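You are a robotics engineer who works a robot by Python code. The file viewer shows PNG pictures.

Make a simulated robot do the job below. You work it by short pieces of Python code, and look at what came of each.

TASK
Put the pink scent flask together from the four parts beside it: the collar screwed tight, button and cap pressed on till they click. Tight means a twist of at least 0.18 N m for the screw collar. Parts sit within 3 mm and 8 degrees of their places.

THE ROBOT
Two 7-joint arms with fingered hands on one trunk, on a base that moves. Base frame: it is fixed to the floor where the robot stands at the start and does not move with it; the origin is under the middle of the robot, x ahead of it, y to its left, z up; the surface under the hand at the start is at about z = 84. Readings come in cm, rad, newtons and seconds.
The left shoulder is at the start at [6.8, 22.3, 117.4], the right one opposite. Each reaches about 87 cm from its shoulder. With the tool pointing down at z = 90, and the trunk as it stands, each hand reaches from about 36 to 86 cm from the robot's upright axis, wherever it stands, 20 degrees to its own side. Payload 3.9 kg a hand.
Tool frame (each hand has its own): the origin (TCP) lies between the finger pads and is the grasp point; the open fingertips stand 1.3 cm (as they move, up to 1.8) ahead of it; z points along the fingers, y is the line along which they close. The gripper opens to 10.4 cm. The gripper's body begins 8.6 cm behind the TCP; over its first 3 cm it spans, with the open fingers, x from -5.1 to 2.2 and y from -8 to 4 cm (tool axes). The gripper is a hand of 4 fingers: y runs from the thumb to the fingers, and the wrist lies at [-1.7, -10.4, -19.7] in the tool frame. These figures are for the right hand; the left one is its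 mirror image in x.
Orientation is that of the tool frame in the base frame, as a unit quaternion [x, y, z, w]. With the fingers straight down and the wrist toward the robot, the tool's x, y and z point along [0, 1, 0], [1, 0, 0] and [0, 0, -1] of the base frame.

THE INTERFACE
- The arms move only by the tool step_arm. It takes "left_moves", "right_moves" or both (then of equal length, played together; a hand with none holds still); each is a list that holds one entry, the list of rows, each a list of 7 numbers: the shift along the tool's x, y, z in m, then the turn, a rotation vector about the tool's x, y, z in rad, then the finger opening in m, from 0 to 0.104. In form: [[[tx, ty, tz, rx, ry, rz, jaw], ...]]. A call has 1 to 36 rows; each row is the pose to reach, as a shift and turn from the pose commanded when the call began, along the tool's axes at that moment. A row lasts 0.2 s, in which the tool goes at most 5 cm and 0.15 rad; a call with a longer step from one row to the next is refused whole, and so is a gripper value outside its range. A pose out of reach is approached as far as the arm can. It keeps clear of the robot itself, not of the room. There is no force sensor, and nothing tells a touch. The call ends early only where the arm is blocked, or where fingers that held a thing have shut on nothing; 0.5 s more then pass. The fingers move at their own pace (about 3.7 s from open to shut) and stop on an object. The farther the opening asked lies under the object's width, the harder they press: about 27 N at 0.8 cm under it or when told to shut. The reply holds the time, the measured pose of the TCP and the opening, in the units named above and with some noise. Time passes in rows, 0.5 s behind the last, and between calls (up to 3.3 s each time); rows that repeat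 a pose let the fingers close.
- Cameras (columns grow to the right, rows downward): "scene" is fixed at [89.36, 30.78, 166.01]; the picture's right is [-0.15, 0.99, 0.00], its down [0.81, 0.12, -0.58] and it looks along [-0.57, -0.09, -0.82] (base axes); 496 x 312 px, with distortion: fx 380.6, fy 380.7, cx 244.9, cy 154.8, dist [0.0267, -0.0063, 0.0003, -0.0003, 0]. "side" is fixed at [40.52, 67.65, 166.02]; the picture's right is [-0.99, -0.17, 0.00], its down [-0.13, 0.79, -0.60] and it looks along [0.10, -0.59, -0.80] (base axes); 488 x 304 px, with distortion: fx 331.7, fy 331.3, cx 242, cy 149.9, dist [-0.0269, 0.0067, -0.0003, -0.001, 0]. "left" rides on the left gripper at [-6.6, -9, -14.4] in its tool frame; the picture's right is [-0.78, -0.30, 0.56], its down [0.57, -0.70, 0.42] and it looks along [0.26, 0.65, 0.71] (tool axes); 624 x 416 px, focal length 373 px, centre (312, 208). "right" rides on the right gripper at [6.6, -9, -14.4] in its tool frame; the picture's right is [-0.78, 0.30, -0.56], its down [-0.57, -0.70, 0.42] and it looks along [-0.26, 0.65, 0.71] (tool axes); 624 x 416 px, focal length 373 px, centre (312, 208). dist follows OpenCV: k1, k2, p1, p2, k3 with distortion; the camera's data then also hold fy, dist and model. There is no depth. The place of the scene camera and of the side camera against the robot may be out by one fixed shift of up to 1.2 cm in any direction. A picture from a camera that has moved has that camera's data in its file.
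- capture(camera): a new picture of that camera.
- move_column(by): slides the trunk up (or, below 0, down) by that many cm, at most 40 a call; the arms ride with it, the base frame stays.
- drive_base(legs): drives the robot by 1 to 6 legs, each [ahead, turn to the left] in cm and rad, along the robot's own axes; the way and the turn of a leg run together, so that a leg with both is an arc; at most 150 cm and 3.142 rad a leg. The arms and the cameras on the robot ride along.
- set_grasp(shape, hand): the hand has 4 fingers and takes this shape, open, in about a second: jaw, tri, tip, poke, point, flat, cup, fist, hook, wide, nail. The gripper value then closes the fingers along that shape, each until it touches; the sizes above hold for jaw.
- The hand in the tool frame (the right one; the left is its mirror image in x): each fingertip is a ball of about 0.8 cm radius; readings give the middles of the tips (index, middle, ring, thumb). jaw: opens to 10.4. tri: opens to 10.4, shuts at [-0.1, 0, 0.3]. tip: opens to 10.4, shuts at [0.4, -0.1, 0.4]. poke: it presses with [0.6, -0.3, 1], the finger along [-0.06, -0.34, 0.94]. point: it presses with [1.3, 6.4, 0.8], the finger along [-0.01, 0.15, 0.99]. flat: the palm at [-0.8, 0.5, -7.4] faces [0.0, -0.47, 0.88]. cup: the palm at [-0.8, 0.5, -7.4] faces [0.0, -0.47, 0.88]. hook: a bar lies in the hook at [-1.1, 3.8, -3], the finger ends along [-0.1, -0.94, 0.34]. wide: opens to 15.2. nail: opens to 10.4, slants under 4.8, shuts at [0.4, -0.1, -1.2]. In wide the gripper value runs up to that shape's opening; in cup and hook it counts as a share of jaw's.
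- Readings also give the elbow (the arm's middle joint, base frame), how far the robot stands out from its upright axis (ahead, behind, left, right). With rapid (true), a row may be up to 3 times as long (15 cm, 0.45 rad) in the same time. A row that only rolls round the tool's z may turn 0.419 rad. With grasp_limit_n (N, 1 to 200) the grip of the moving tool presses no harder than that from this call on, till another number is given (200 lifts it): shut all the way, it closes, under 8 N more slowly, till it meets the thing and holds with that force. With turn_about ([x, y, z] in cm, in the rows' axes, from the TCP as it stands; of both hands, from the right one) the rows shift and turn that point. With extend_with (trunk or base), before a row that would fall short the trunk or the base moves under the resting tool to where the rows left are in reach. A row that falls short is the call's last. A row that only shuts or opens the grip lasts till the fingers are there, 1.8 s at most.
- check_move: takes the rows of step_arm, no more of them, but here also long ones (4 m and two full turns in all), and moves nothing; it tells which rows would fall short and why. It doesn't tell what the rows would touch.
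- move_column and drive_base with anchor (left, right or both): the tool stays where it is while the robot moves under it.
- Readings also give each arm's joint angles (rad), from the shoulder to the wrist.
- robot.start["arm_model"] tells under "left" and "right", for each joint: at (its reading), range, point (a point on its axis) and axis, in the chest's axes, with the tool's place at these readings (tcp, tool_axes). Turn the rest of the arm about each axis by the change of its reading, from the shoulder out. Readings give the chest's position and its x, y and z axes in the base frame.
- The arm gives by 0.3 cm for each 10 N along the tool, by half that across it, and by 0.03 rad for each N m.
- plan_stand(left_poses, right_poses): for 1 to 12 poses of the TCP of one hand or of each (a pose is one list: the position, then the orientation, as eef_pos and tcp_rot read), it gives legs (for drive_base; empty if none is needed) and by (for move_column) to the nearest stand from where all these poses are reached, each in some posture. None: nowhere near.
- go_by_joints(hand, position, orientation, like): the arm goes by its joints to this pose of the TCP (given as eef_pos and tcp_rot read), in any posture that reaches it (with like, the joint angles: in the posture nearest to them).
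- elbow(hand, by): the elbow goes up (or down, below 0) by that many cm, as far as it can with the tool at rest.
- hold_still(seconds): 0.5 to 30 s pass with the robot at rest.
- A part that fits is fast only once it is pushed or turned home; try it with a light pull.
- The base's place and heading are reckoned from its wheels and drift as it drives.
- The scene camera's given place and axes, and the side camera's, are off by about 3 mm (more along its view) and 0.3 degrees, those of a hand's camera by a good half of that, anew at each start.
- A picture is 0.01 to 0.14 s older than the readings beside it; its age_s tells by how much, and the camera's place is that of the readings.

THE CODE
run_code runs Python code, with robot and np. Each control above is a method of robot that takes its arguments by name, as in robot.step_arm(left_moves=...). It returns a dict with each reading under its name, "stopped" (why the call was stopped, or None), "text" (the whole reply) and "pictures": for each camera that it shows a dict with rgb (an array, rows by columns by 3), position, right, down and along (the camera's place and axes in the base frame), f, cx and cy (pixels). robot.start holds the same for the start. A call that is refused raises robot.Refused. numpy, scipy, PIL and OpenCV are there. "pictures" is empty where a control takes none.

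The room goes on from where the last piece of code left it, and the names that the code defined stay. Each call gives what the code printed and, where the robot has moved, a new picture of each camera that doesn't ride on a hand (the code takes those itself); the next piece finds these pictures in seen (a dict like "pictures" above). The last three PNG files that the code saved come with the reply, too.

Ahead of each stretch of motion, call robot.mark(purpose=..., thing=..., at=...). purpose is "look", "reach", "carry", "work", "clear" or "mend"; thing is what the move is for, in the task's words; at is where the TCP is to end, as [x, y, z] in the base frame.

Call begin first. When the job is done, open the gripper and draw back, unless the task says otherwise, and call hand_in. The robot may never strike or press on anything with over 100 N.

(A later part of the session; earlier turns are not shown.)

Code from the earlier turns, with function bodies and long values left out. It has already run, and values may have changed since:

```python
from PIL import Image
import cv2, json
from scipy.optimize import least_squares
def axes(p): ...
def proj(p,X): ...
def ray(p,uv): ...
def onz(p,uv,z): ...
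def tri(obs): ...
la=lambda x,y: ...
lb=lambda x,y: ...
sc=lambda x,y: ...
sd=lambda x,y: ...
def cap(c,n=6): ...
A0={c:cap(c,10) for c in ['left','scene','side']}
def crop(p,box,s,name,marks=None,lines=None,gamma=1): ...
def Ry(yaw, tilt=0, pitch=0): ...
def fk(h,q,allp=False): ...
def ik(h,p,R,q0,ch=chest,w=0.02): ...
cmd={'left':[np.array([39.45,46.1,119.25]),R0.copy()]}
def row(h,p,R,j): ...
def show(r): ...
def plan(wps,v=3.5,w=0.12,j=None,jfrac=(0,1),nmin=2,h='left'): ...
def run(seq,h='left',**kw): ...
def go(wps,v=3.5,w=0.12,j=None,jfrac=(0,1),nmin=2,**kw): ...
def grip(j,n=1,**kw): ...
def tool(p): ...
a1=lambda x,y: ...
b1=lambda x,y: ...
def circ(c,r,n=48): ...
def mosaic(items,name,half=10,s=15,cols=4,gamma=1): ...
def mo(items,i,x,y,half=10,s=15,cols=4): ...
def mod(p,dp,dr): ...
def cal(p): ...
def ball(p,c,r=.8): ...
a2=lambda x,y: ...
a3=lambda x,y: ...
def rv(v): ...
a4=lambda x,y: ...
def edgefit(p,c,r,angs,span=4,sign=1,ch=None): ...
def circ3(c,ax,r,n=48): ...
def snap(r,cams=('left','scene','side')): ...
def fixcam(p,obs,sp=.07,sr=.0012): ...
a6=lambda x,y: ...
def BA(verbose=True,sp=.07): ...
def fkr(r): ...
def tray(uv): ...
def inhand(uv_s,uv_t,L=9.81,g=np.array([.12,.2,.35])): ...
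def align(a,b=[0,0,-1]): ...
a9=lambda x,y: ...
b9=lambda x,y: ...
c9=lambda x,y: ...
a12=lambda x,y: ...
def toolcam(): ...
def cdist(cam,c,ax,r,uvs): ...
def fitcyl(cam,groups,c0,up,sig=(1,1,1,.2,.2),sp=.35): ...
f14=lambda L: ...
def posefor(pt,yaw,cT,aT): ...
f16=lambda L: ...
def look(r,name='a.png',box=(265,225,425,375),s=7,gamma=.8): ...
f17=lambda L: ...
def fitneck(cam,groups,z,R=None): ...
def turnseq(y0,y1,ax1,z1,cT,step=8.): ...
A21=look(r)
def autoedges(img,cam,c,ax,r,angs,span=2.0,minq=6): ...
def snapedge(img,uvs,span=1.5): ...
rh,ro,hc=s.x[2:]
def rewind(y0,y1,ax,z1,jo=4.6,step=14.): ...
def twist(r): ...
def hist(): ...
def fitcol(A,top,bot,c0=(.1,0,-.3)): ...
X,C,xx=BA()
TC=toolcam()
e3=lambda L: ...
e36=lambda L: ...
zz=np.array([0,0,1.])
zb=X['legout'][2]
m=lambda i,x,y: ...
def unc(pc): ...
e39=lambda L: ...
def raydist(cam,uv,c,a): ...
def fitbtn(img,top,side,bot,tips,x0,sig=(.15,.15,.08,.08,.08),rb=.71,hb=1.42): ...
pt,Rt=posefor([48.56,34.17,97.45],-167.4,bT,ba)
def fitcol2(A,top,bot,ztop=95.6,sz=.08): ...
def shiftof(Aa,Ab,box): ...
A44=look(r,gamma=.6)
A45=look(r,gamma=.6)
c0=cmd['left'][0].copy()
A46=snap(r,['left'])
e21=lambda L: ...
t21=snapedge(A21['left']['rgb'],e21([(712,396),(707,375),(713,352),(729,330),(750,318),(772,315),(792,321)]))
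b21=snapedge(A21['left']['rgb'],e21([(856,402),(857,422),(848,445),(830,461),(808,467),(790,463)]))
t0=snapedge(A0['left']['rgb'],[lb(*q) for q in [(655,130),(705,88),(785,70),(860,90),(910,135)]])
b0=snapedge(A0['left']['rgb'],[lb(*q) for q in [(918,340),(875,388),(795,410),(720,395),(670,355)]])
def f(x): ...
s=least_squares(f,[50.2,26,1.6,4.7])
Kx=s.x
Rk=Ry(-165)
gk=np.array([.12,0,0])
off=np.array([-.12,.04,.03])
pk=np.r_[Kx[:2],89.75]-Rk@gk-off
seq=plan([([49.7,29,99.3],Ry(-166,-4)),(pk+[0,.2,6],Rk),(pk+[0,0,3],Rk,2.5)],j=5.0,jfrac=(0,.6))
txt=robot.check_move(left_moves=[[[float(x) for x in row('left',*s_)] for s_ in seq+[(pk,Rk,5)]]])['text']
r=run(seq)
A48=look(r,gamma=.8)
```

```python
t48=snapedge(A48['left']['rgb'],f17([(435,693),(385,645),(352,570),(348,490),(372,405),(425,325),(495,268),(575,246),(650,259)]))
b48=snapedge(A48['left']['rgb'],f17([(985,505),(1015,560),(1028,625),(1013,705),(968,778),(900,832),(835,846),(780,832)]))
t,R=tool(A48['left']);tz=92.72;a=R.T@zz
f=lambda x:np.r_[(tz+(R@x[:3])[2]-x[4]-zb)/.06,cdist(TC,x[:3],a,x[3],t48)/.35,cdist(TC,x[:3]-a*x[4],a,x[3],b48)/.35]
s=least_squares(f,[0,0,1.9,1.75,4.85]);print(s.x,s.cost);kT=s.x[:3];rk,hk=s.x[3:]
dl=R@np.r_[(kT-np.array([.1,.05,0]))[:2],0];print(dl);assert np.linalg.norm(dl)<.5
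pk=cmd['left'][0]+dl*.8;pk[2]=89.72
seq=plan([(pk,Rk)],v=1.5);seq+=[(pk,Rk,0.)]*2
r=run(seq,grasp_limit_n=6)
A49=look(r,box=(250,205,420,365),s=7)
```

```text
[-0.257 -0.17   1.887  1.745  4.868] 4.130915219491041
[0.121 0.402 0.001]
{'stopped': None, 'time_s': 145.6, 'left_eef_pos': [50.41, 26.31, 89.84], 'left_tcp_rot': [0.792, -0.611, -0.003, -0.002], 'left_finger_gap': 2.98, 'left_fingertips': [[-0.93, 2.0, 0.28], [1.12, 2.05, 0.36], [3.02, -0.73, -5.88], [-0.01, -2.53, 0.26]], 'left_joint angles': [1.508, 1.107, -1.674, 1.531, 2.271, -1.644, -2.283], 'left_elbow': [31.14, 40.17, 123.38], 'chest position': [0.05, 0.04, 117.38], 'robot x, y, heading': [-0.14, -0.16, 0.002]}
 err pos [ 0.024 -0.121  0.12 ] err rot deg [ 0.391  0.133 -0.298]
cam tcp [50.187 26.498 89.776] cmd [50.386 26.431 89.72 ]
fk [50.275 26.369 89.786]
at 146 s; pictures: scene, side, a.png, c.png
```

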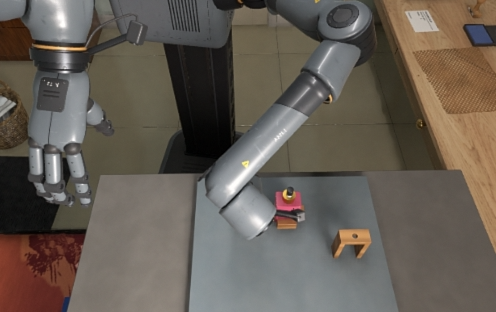

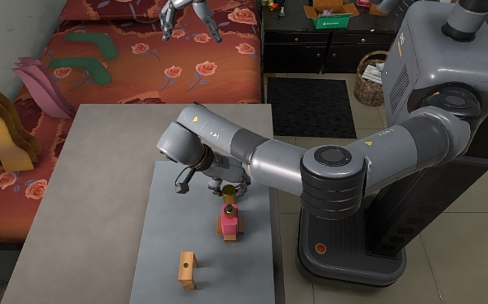

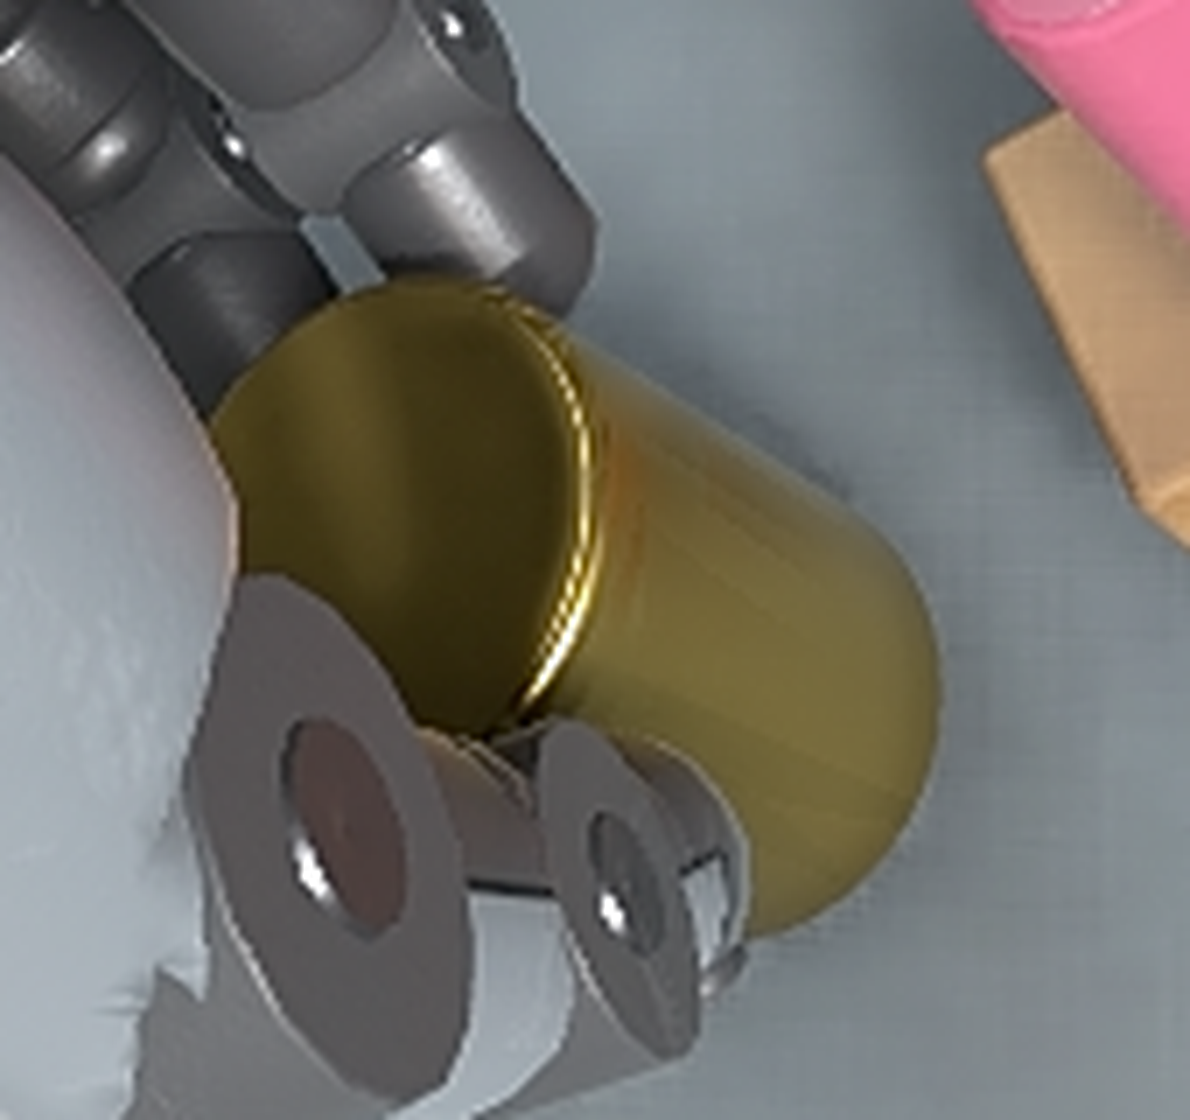

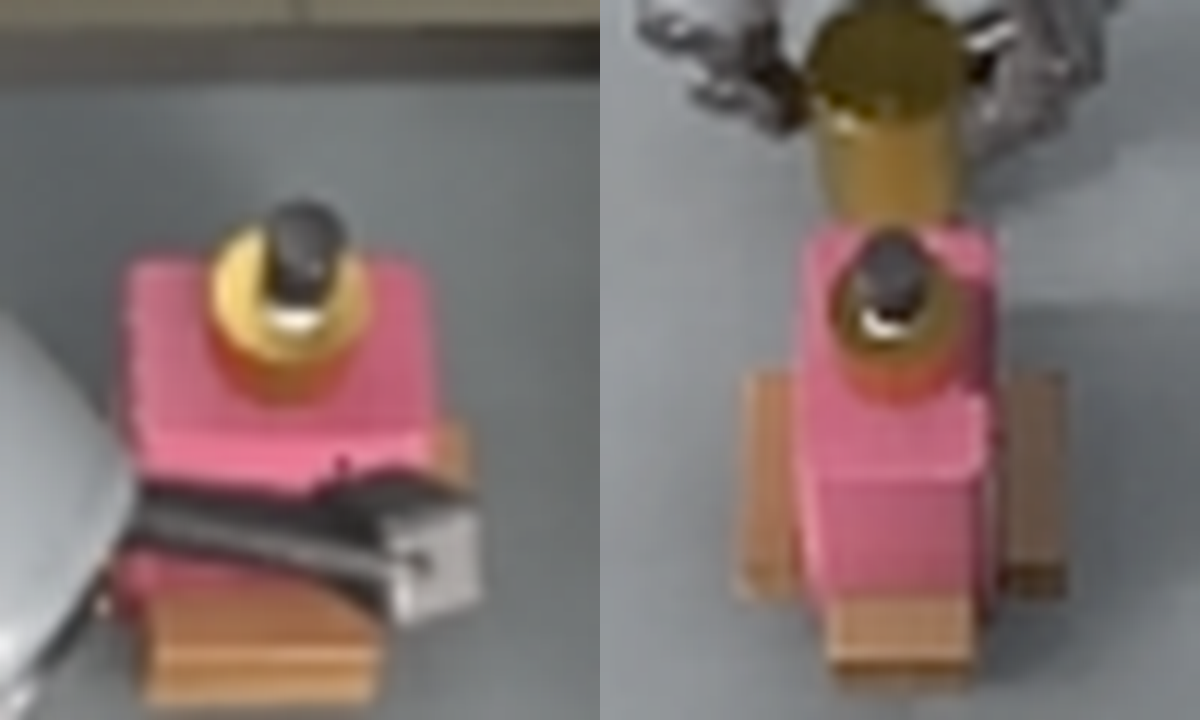

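```python
e49=lambda L:[np.array([250+x/7,205+y/7]) for x,y in L]
TK=[(215,408),(255,358),(305,316),(365,286),(430,273),(490,282)];BK=[(890,565),(925,618),(943,685),(935,760),(898,838),(840,900),(775,934)]
def fitcap(A):
    im=A['left']['rgb'];return fitcyl(TC,[(0,rk,snapedge(im,e49(TK),2.5)),(-hk,rk,snapedge(im,e49(BK),2.5))],[.12,-.13,-1.05],-1,sig=(.1,.1,.08,.1,.1))
kc,ka=fitcap(A49);kb=kc-ka*hk
off=np.array([-.12,.0,.05])
pt,Rt=posefor([48.63,34.12,97.3],-165,kb,ka);pt=pt-off
robot.mark(purpose='carry',thing='cap',at=[float(v) for v in pt-[0,0,3.5]])
c0=cmd['left'][0].copy()
r=go([(c0+[0,0,1.5],Rk,2),([50.1,27.0,99.5],Rt),([49.4,30.2,103.0],Rt,2.5),(pt+[0,0,1.7],Rt,2),(pt,Rt,.8)])
A50=look(r,box=(250,205,450,385),s=6)
```

```text
fit [ 0.082 -0.157 -1.08  -0.009 -0.001] sd [0.049 0.06  0.059 0.01  0.01 ] cost 9.4
{'stopped': None, 'time_s': 148.1, 'left_eef_pos': [48.59, 34.34, 101.07], 'left_tcp_rot': [0.792, -0.61, -0.005, -0.002], 'left_finger_gap': 2.76, 'left_fingertips': [[-0.92, 2.01, 0.37], [1.12, 2.05, 0.36], [2.99, -0.5, -6.35], [-0.01, -2.53, 0.26]], 'left_joint angles': [1.646, 1.36, -1.634, 1.588, 2.318, -1.894, -2.332], 'left_elbow': [25.74, 44.06, 127.43], 'chest position': [0.06, 0.07, 117.36], 'robot x, y, heading': [-0.14, -0.16, 0.002]}
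 err pos [0.014 0.171 0.031] err rot deg [-0.003  0.232 -0.206]
cam tcp [ 48.518  34.3   101.06 ] cmd [ 48.576  34.169 101.039]
fk [ 48.511  34.299 101.091]
at 148 s; pictures: scene, side, a.png, c.png
```

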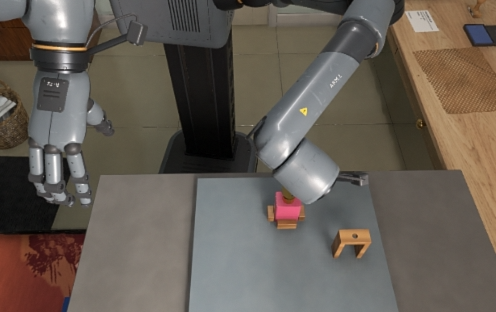

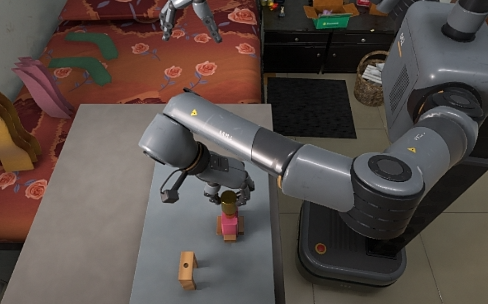

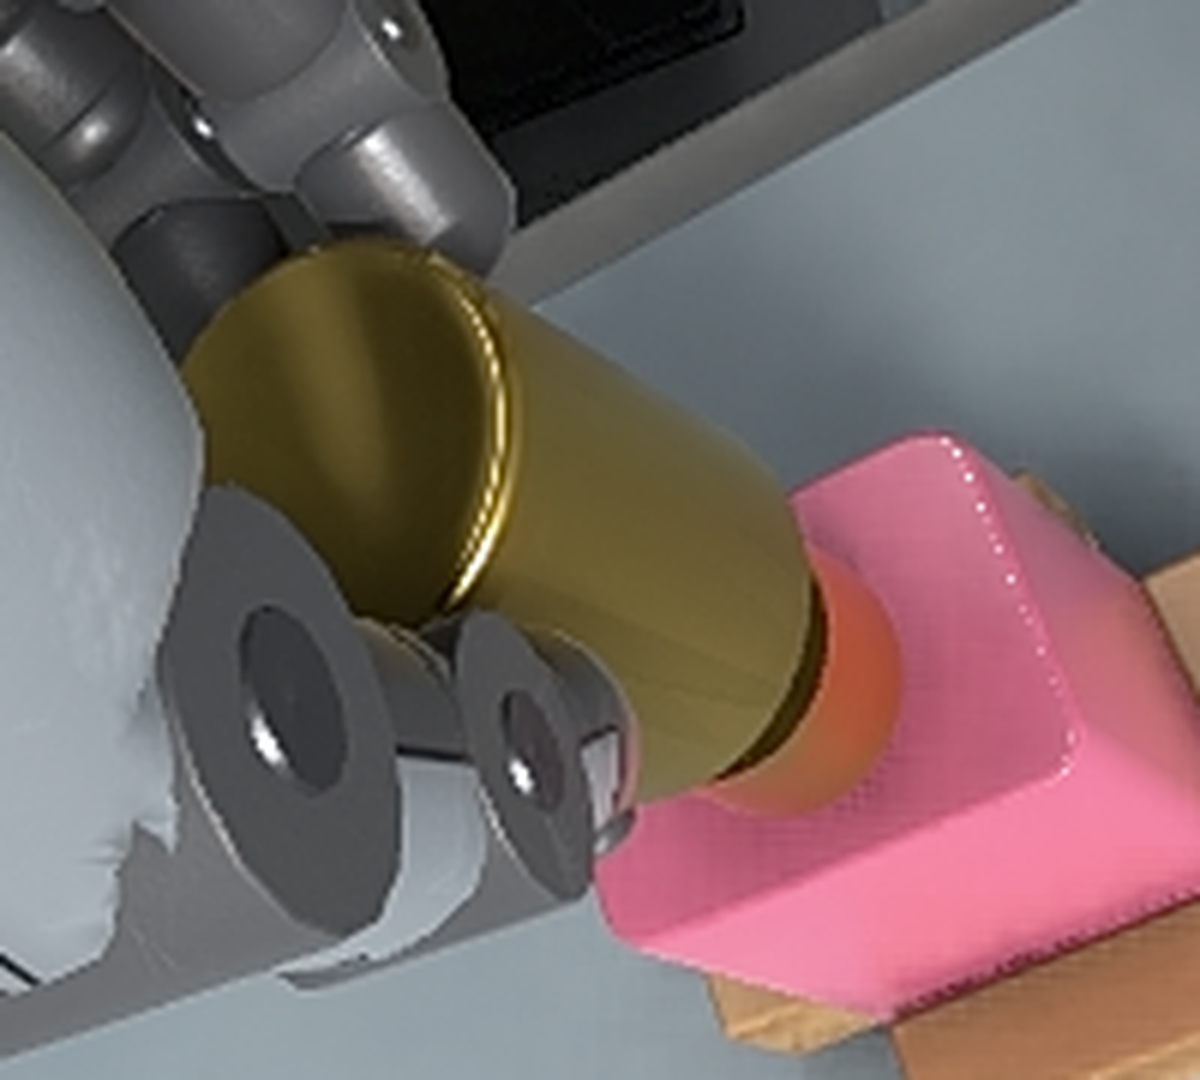

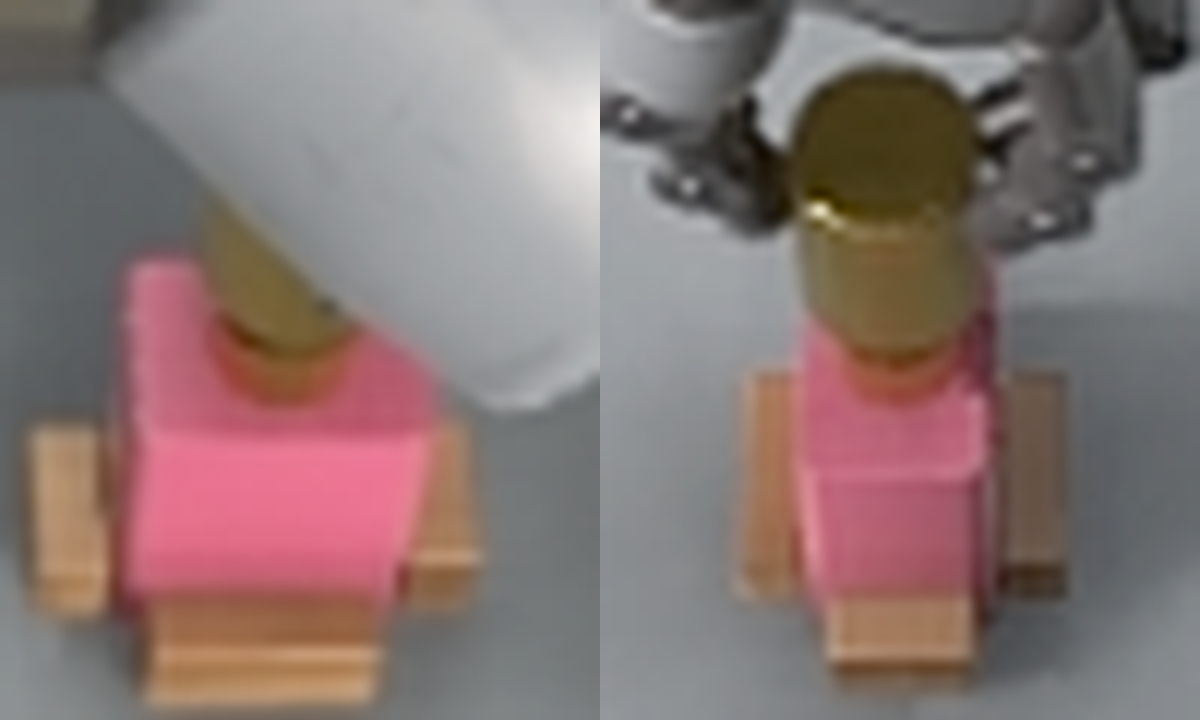

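```python
kc,ka=fitcap(A50);kb=kc-ka*hk
cv=lambda L:[((250+x/6-265)*7,(205+y/6-225)*7) for x,y in L]
T50=np.array(cv([(820,590),(829,630),(822,680),(797,730),(760,765),(730,778)]));B50=np.array(cv([(868,585),(893,625),(904,675),(893,730),(860,783),(820,809),(785,816),(750,808)]))
c50,a50,R=fitcol2(A50,[tuple(q) for q in T50],[tuple(q) for q in B50],ztop=95.58,sz=.05)
print('collar - cap bottom',R@(c50-kb),'axis',R@ka)
```

```text
fit [ 0.075 -0.116 -1.042 -0.004  0.011] sd [0.042 0.06  0.058 0.008 0.011] cost 18.4
collar tool [ 0.215 -0.012  5.489] [0.016 0.019 0.049] 5.7 world [48.563 34.125 95.584]
collar - cap bottom [-0.13  -0.146 -1.663] axis [-0.008 -0.004  1.   ]
at 148 s; pictures: none, as the robot has not moved
```

```python
c0=cmd['left'][0].copy()
r=go([(c0+[-.1,-.12,-1.4],Rt,.8)])
A51=look(r,box=(250,205,450,385),s=6)
d,v=shiftof(A50,A51,(388,275,435,345));print(d,v)
def colbot(A,bot,zb_=95.58-1.787):
    r=A['r'];t,R=tool(A['left']);tz=np.mean([t[2],r['left_eef_pos'][2],fkr(r)[0][2]]);a=R.T@zz
    bot=snapedge(A['left']['rgb'],f17([tuple(q) for q in bot]),2)
    f=lambda c:np.r_[(tz+(R@c)[2]-zb_)/.04,cdist(TC,c,a,ro,bot)/.35]
    s=least_squares(f,-a*(tz-zb_));return s.x,R,s.cost
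cb,R,cost=colbot(A51,B50[1:-1]+7*d);print('collar base - cap bottom',R@(cb-kb),cost)
```

```text
{'stopped': None, 'time_s': 149.0, 'left_eef_pos': [48.35, 34.03, 99.6], 'left_tcp_rot': [0.792, -0.61, -0.004, -0.003], 'left_finger_gap': 2.76, 'left_fingertips': [[-0.92, 2.01, 0.37], [1.12, 2.05, 0.36], [2.99, -0.5, -6.35], [-0.01, -2.53, 0.26]], 'left_joint angles': [1.644, 1.351, -1.667, 1.597, 2.313, -1.857, -2.342], 'left_elbow': [26.14, 43.93, 127.19], 'chest position': [0.05, 0.05, 117.36], 'robot x, y, heading': [-0.14, -0.16, 0.002]}
 err pos [-0.126 -0.019 -0.039] err rot deg [ 0.018  0.072 -0.207]
cam tcp [48.39  34.19  99.588] cmd [48.476 34.049 99.639]
fk [48.402 34.11  99.669]
[-4.75  -6.625] 0.9466426372528076
collar base - cap bottom [-0.125  0.125 -2.009] 11.545827273469097
at 149 s; pictures: scene, side, a.png, c.png
```

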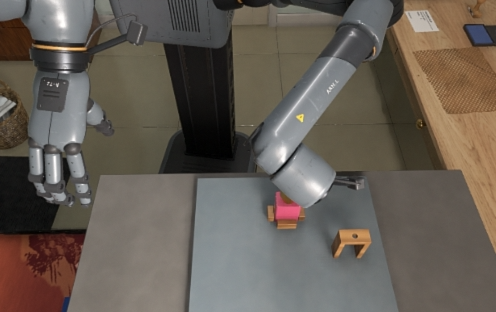

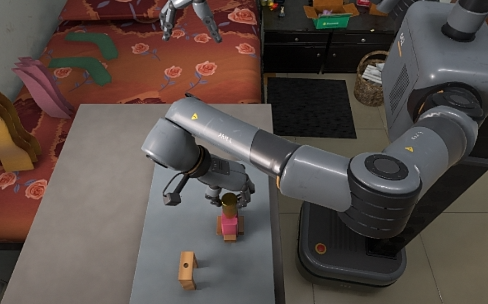

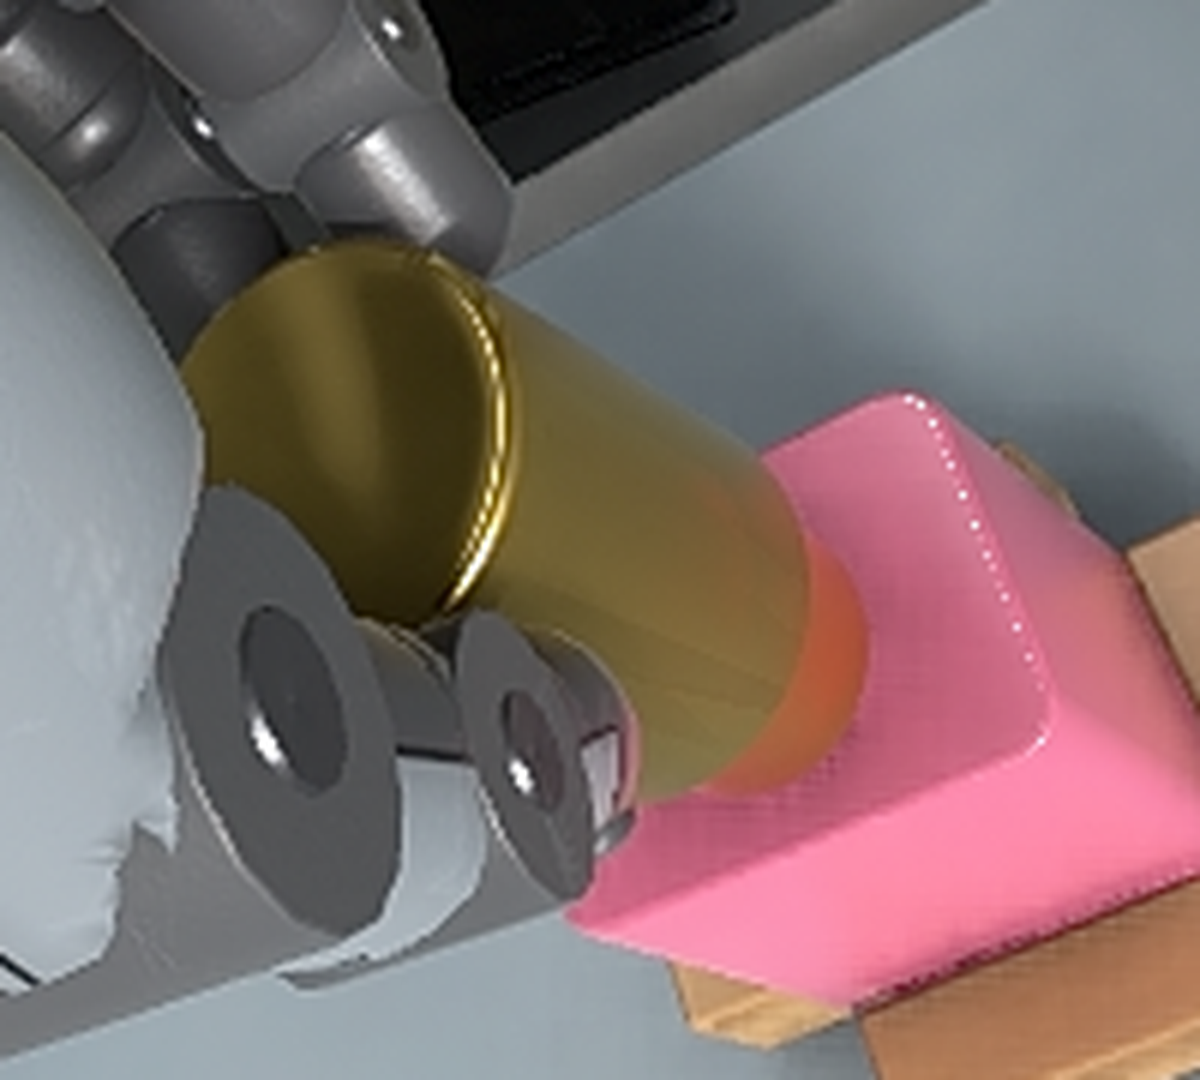

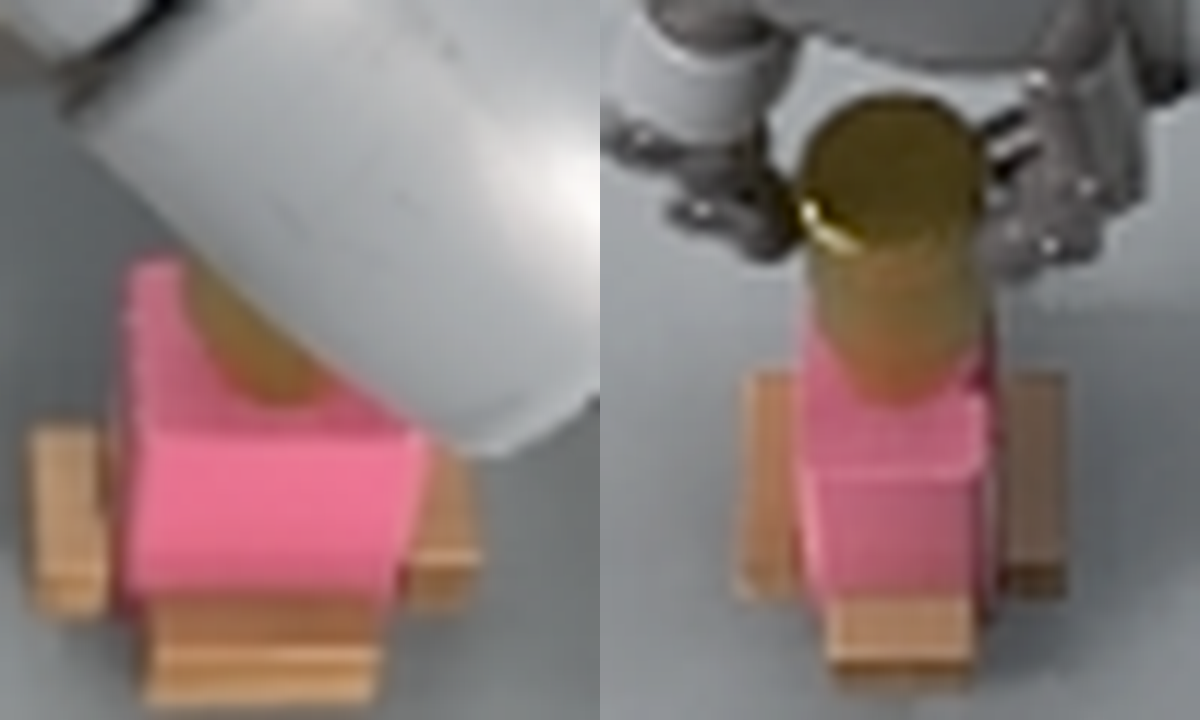

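```python
B51=np.array(cv([(828,552),(854,590),(869,640),(862,700),(830,752),(790,785),(750,794),(718,789)]))
cb,R,cost=colbot(A51,B51);print('collar base - cap bottom',R@(cb-kb),cost)
cb0,R0_,cost=colbot(A50,B50);print('before',R0_@(cb0-kb),cost)
crop(A51['left'],(340,265,410,345),13,'a.png',lines=[proj(TC,circ3(kb,ka,rk)),proj(TC,circ3(cb,R.T@zz,ro))])
crop(A51['side'],(215,188,245,225),28,'b.png',gamma=.7)
```

```text
collar base - cap bottom [-0.035  0.098 -2.004] 2.888993240781372
before [-0.129 -0.137 -3.459] 4.3285570575951455
at 149 s; pictures: a.png, b.png
```

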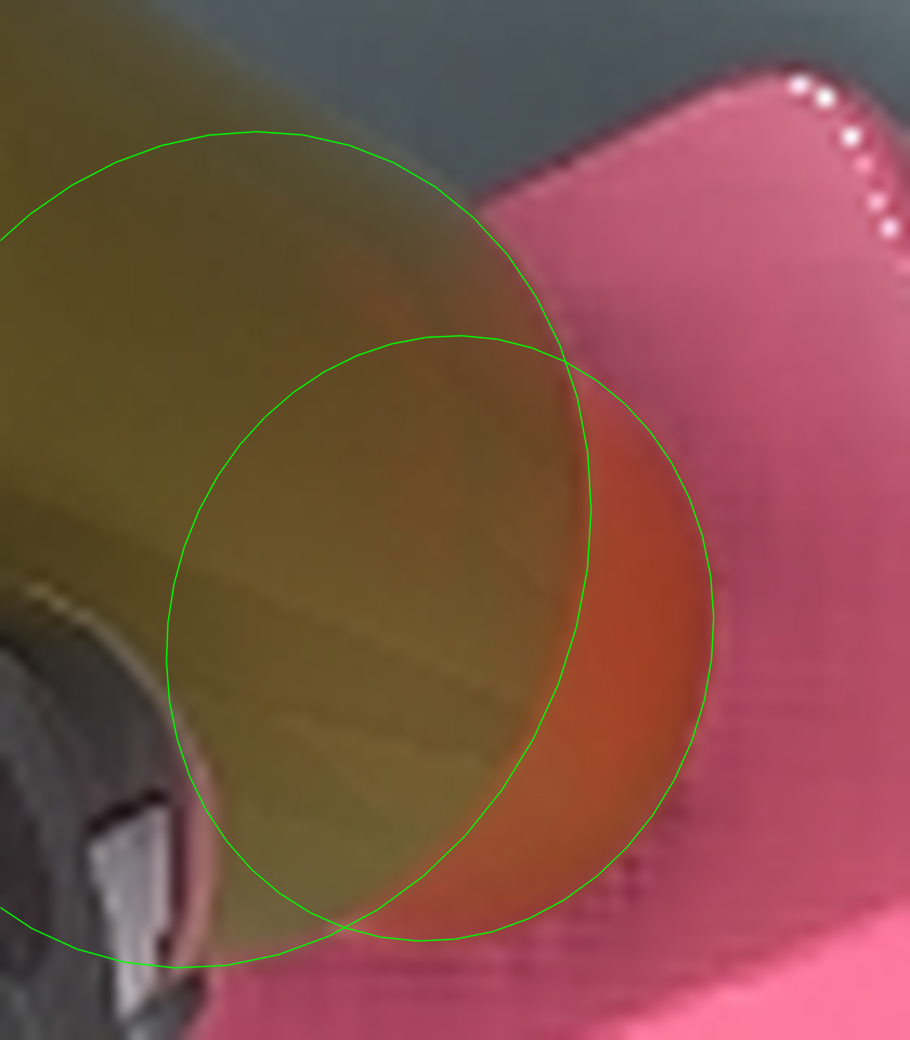

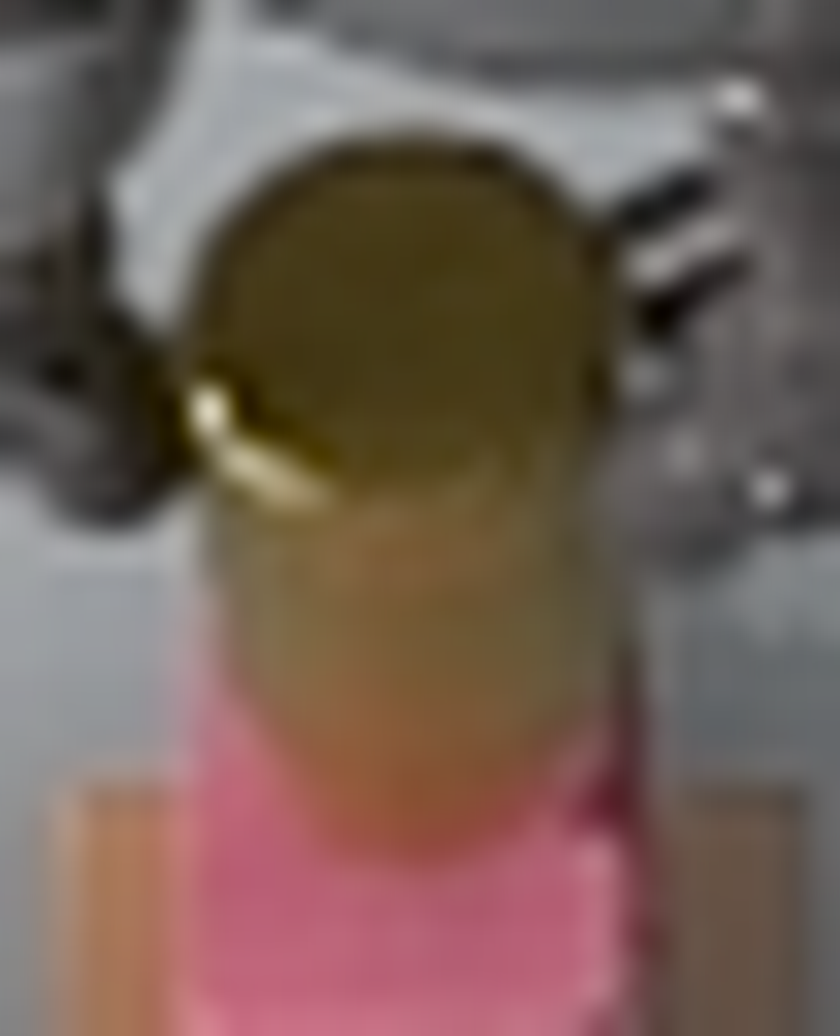

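```python
c0=cmd['left'][0].copy()
r=run([(c0+[0,.09,-.1],Rt,0),(c0+[0,.09,-.3],Rt,0),(c0+[0,.09,-.55],Rt,0),(c0+[0,.09,-.8],Rt,0)])
A52=look(r,box=(250,205,450,385),s=6)
print('cap in hand',shiftof(A51,A52,(282,240,345,300)))
```

```text
{'stopped': None, 'time_s': 150.3, 'left_eef_pos': [48.36, 34.15, 98.8], 'left_tcp_rot': [0.792, -0.61, -0.004, -0.003], 'left_finger_gap': 2.93, 'left_fingertips': [[-0.92, 2.01, 0.37], [1.12, 2.05, 0.36], [2.99, -0.5, -6.35], [-0.05, -2.54, 0.17]], 'left_joint angles': [1.627, 1.346, -1.669, 1.597, 2.302, -1.841, -2.349], 'left_elbow': [26.08, 44.11, 126.9], 'chest position': [0.04, 0.03, 117.36], 'robot x, y, heading': [-0.14, -0.16, 0.002]}
 err pos [-0.116  0.011 -0.039] err rot deg [ 0.018  0.072 -0.207]
cam tcp [48.327 34.082 98.664] cmd [48.476 34.139 98.839]
fk [48.403 34.18  98.761]
cap in hand (array([-0.75, -0.75]), 0.9126114249229431)
at 150 s; pictures: scene, side, a.png, c.png
```

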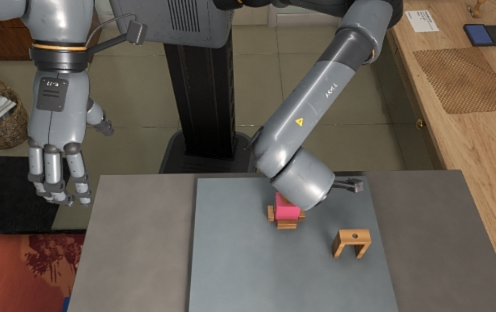

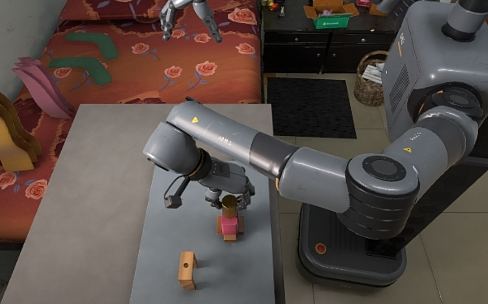

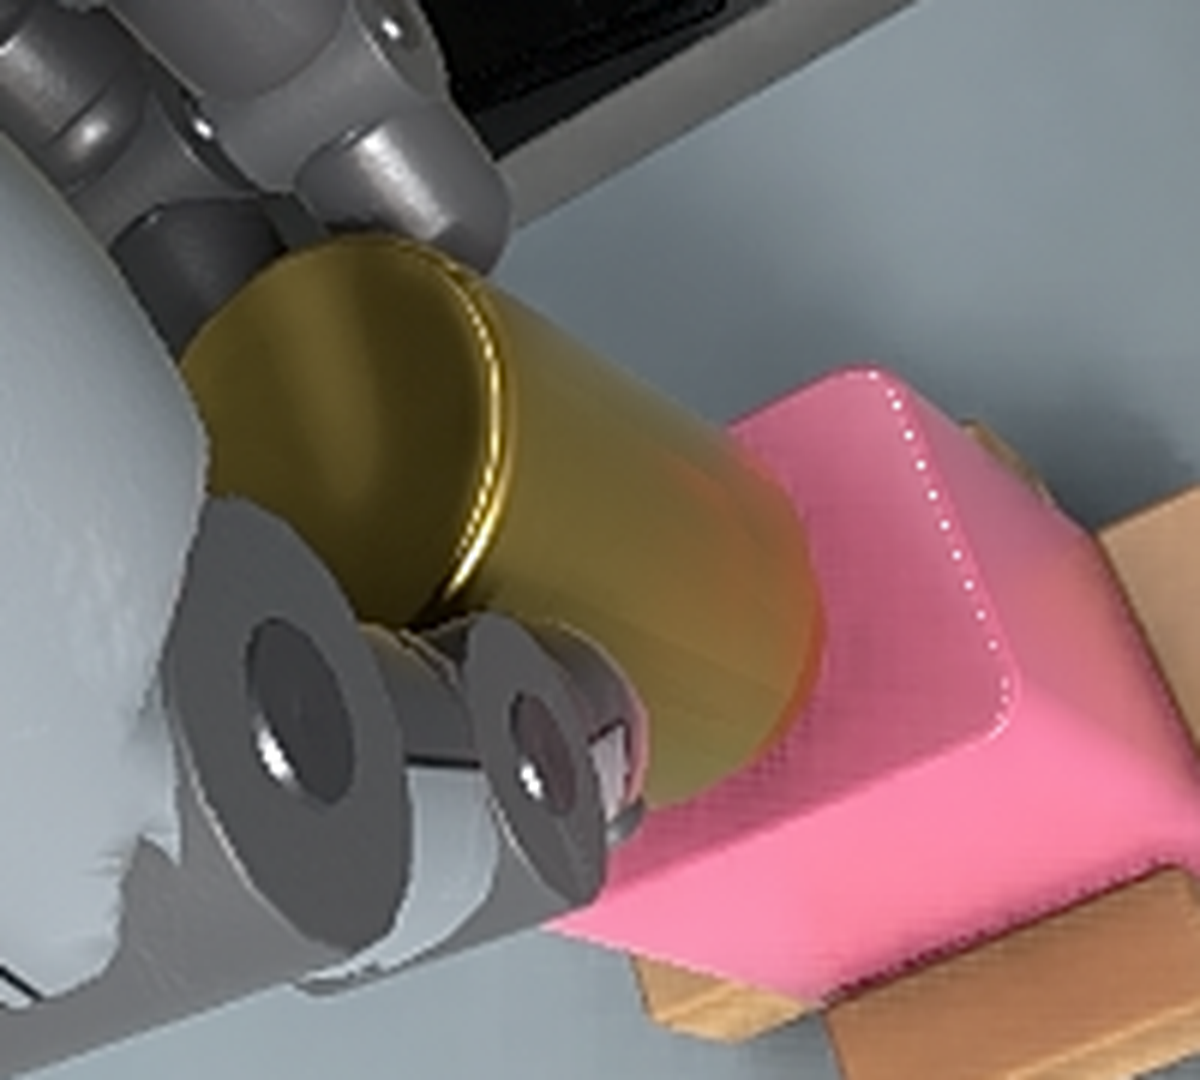

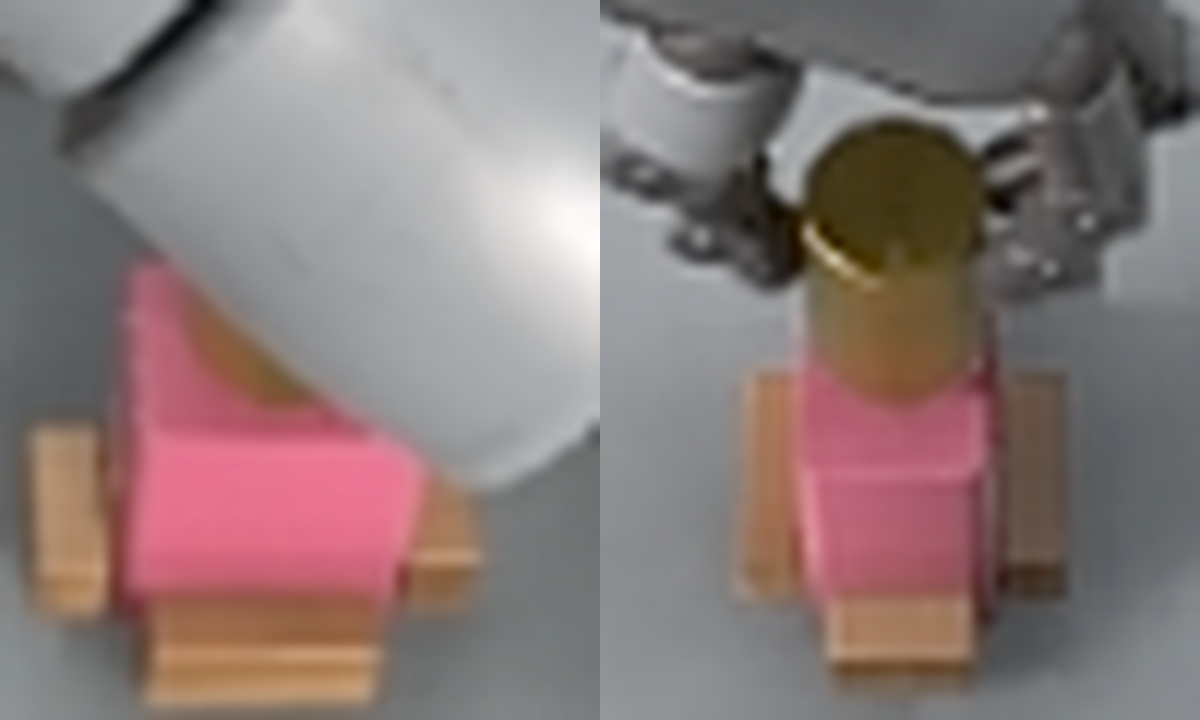

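```python
c0=cmd['left'][0].copy()+[.04,.02,0]
robot.mark(purpose='work',thing='cap',at=[float(c0[0]),float(c0[1]),97.5])
r=run([(np.r_[c0[:2],z_],Rt,0) for z_ in (98.55,98.2,97.85,97.55,97.3,97.05,96.85)],grasp_limit_n=14)
A53=look(r,box=(250,205,450,385),s=6)
print('cap in hand',shiftof(A52,A53,(282,240,345,300)))
```

```text
{'stopped': None, 'time_s': 152.0, 'left_eef_pos': [48.33, 34.29, 97.36], 'left_tcp_rot': [0.792, -0.61, -0.002, -0.005], 'left_finger_gap': 2.75, 'left_fingertips': [[-0.83, 1.78, 0.32], [1.07, 2.0, 0.43], [2.99, -0.5, -6.35], [0.04, -2.52, 0.33]], 'left_joint angles': [1.597, 1.337, -1.665, 1.595, 2.283, -1.815, -2.36], 'left_elbow': [26.3, 44.13, 126.73], 'chest position': [-0.26, 0.07, 117.5], 'robot x, y, heading': [-0.14, -0.16, 0.002]}
 err pos [-0.186  0.131  0.51 ] err rot deg [ 0.06  -0.25  -0.208]
cam tcp [48.265 34.261 97.301] cmd [48.516 34.159 96.85 ]
fk [48.25  34.29  97.563]
cap in hand (array([-0.875,  0.625]), 0.9295511245727539)
at 152 s; pictures: scene, side, a.png, c.png
```

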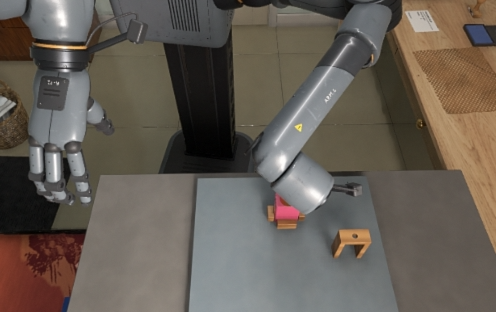

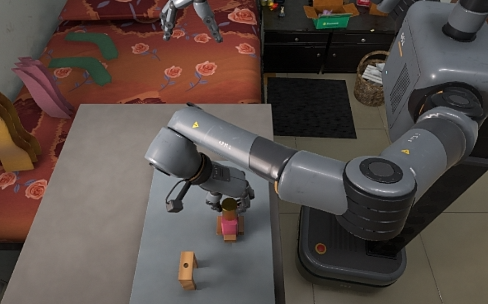

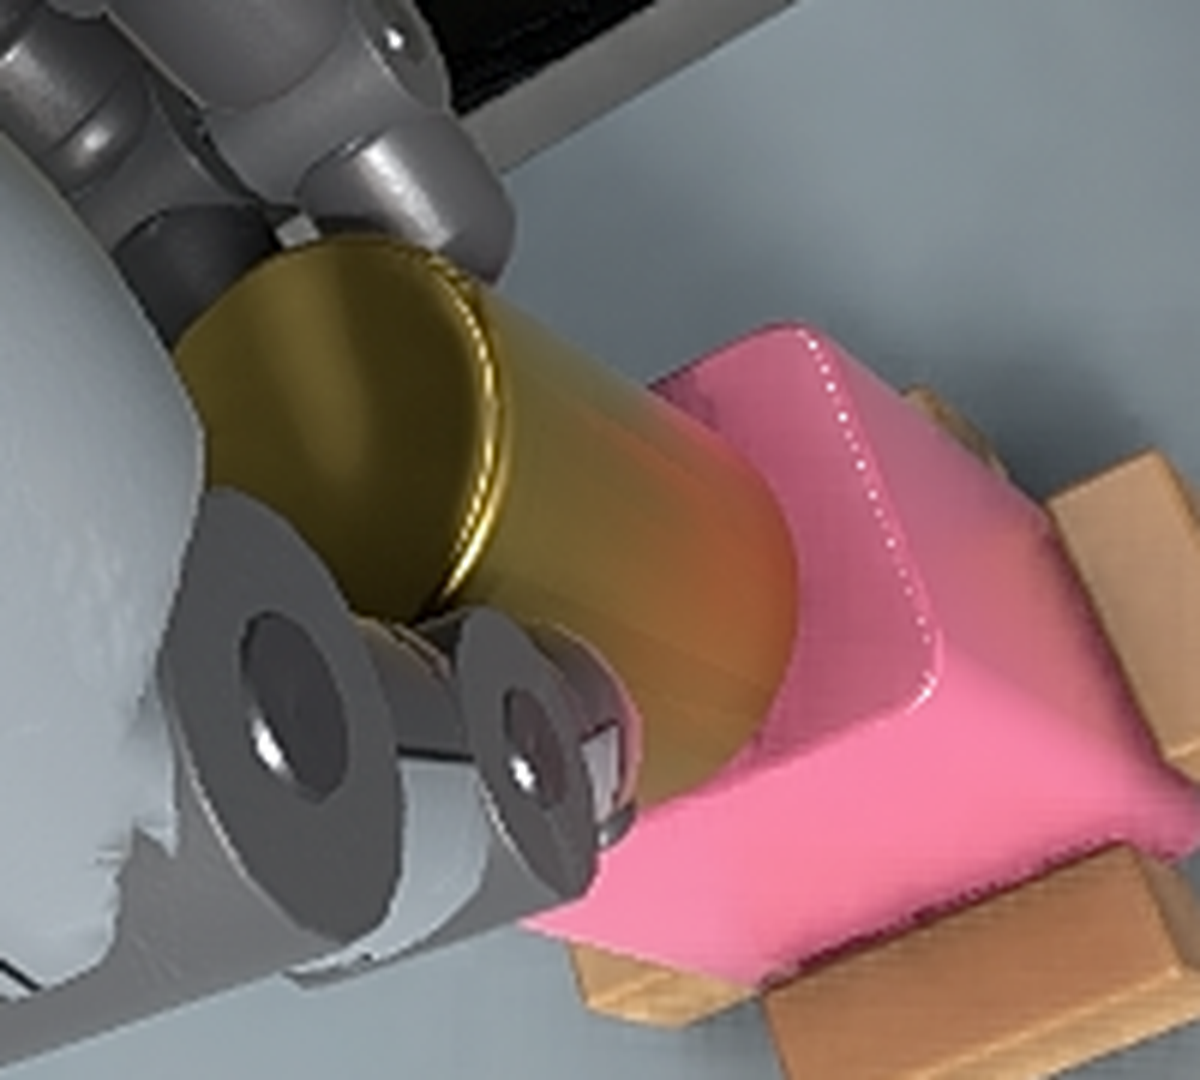

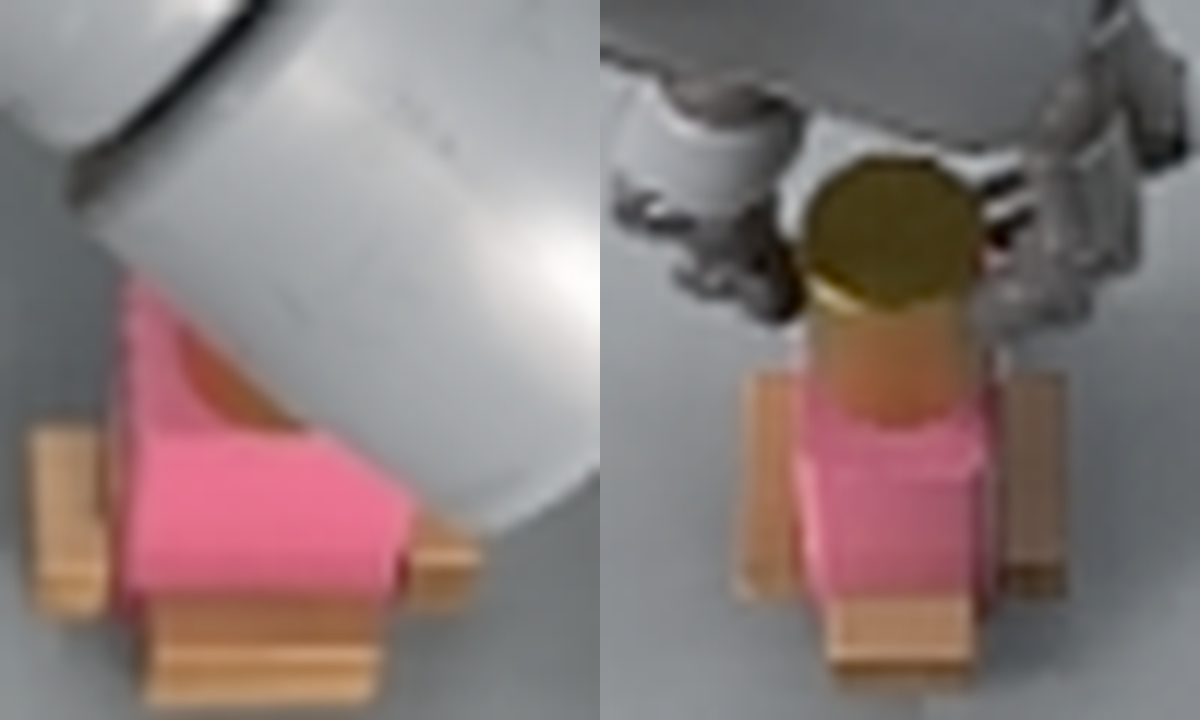

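```python
c0=cmd['left'][0].copy()
robot.mark(purpose='work',thing='cap',at=[float(c0[0]),float(c0[1]),97.95])
r=run([(np.r_[c0[:2],z_],Rt,0) for z_ in (97.25,97.65,97.95)])
A54=look(r,box=(250,205,450,385),s=6)
print('cap',shiftof(A53,A54,(282,240,345,300)),'flask',shiftof(A53,A54,(372,252,400,325)),'nest',shiftof(A53,A54,(420,278,460,335)))
print('side flask',[cv2.matchTemplate(cv2.resize(A54['side']['rgb'][215:232,216:243],None,fx=10,fy=10,interpolation=cv2.INTER_CUBIC),cv2.resize(A53['side']['rgb'][215:232,216:243],None,fx=10,fy=10,interpolation=cv2.INTER_CUBIC)[30:-30,30:-30],cv2.TM_CCOEFF_NORMED)[:,30].argmax()-30])
Image.fromarray(np.hstack([crop(A['left'],(330,245,460,385),5,None,gamma=.8) for A in (A53,A54)])).save('b.png')
```

```text
{'stopped': None, 'time_s': 153.0, 'left_eef_pos': [48.42, 34.22, 97.79], 'left_tcp_rot': [0.793, -0.61, -0.005, -0.002], 'left_finger_gap': 2.69, 'left_fingertips': [[-0.76, 1.85, 0.37], [1.07, 2.0, 0.43], [2.99, -0.5, -6.35], [0.01, -2.36, 0.3]], 'left_joint angles': [1.602, 1.342, -1.658, 1.597, 2.29, -1.829, -2.353], 'left_elbow': [26.11, 43.94, 126.63], 'chest position': [0.03, 0.08, 117.35], 'robot x, y, heading': [-0.14, -0.16, 0.002]}
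 err pos [-0.096  0.061 -0.16 ] err rot deg [-0.004  0.232 -0.136]
cam tcp [48.372 34.183 97.69 ] cmd [48.516 34.159 97.95 ]
fk [48.409 34.219 97.869]
cap (array([0.75 , 0.875]), 0.9268879890441895) flask (array([1.  , 1.25]), 0.9623984098434448) nest (array([3.   , 1.125]), 0.988723635673523)
side flask [np.int64(-7)]
at 153 s; pictures: scene, side, a.png, c.png, b.png
```

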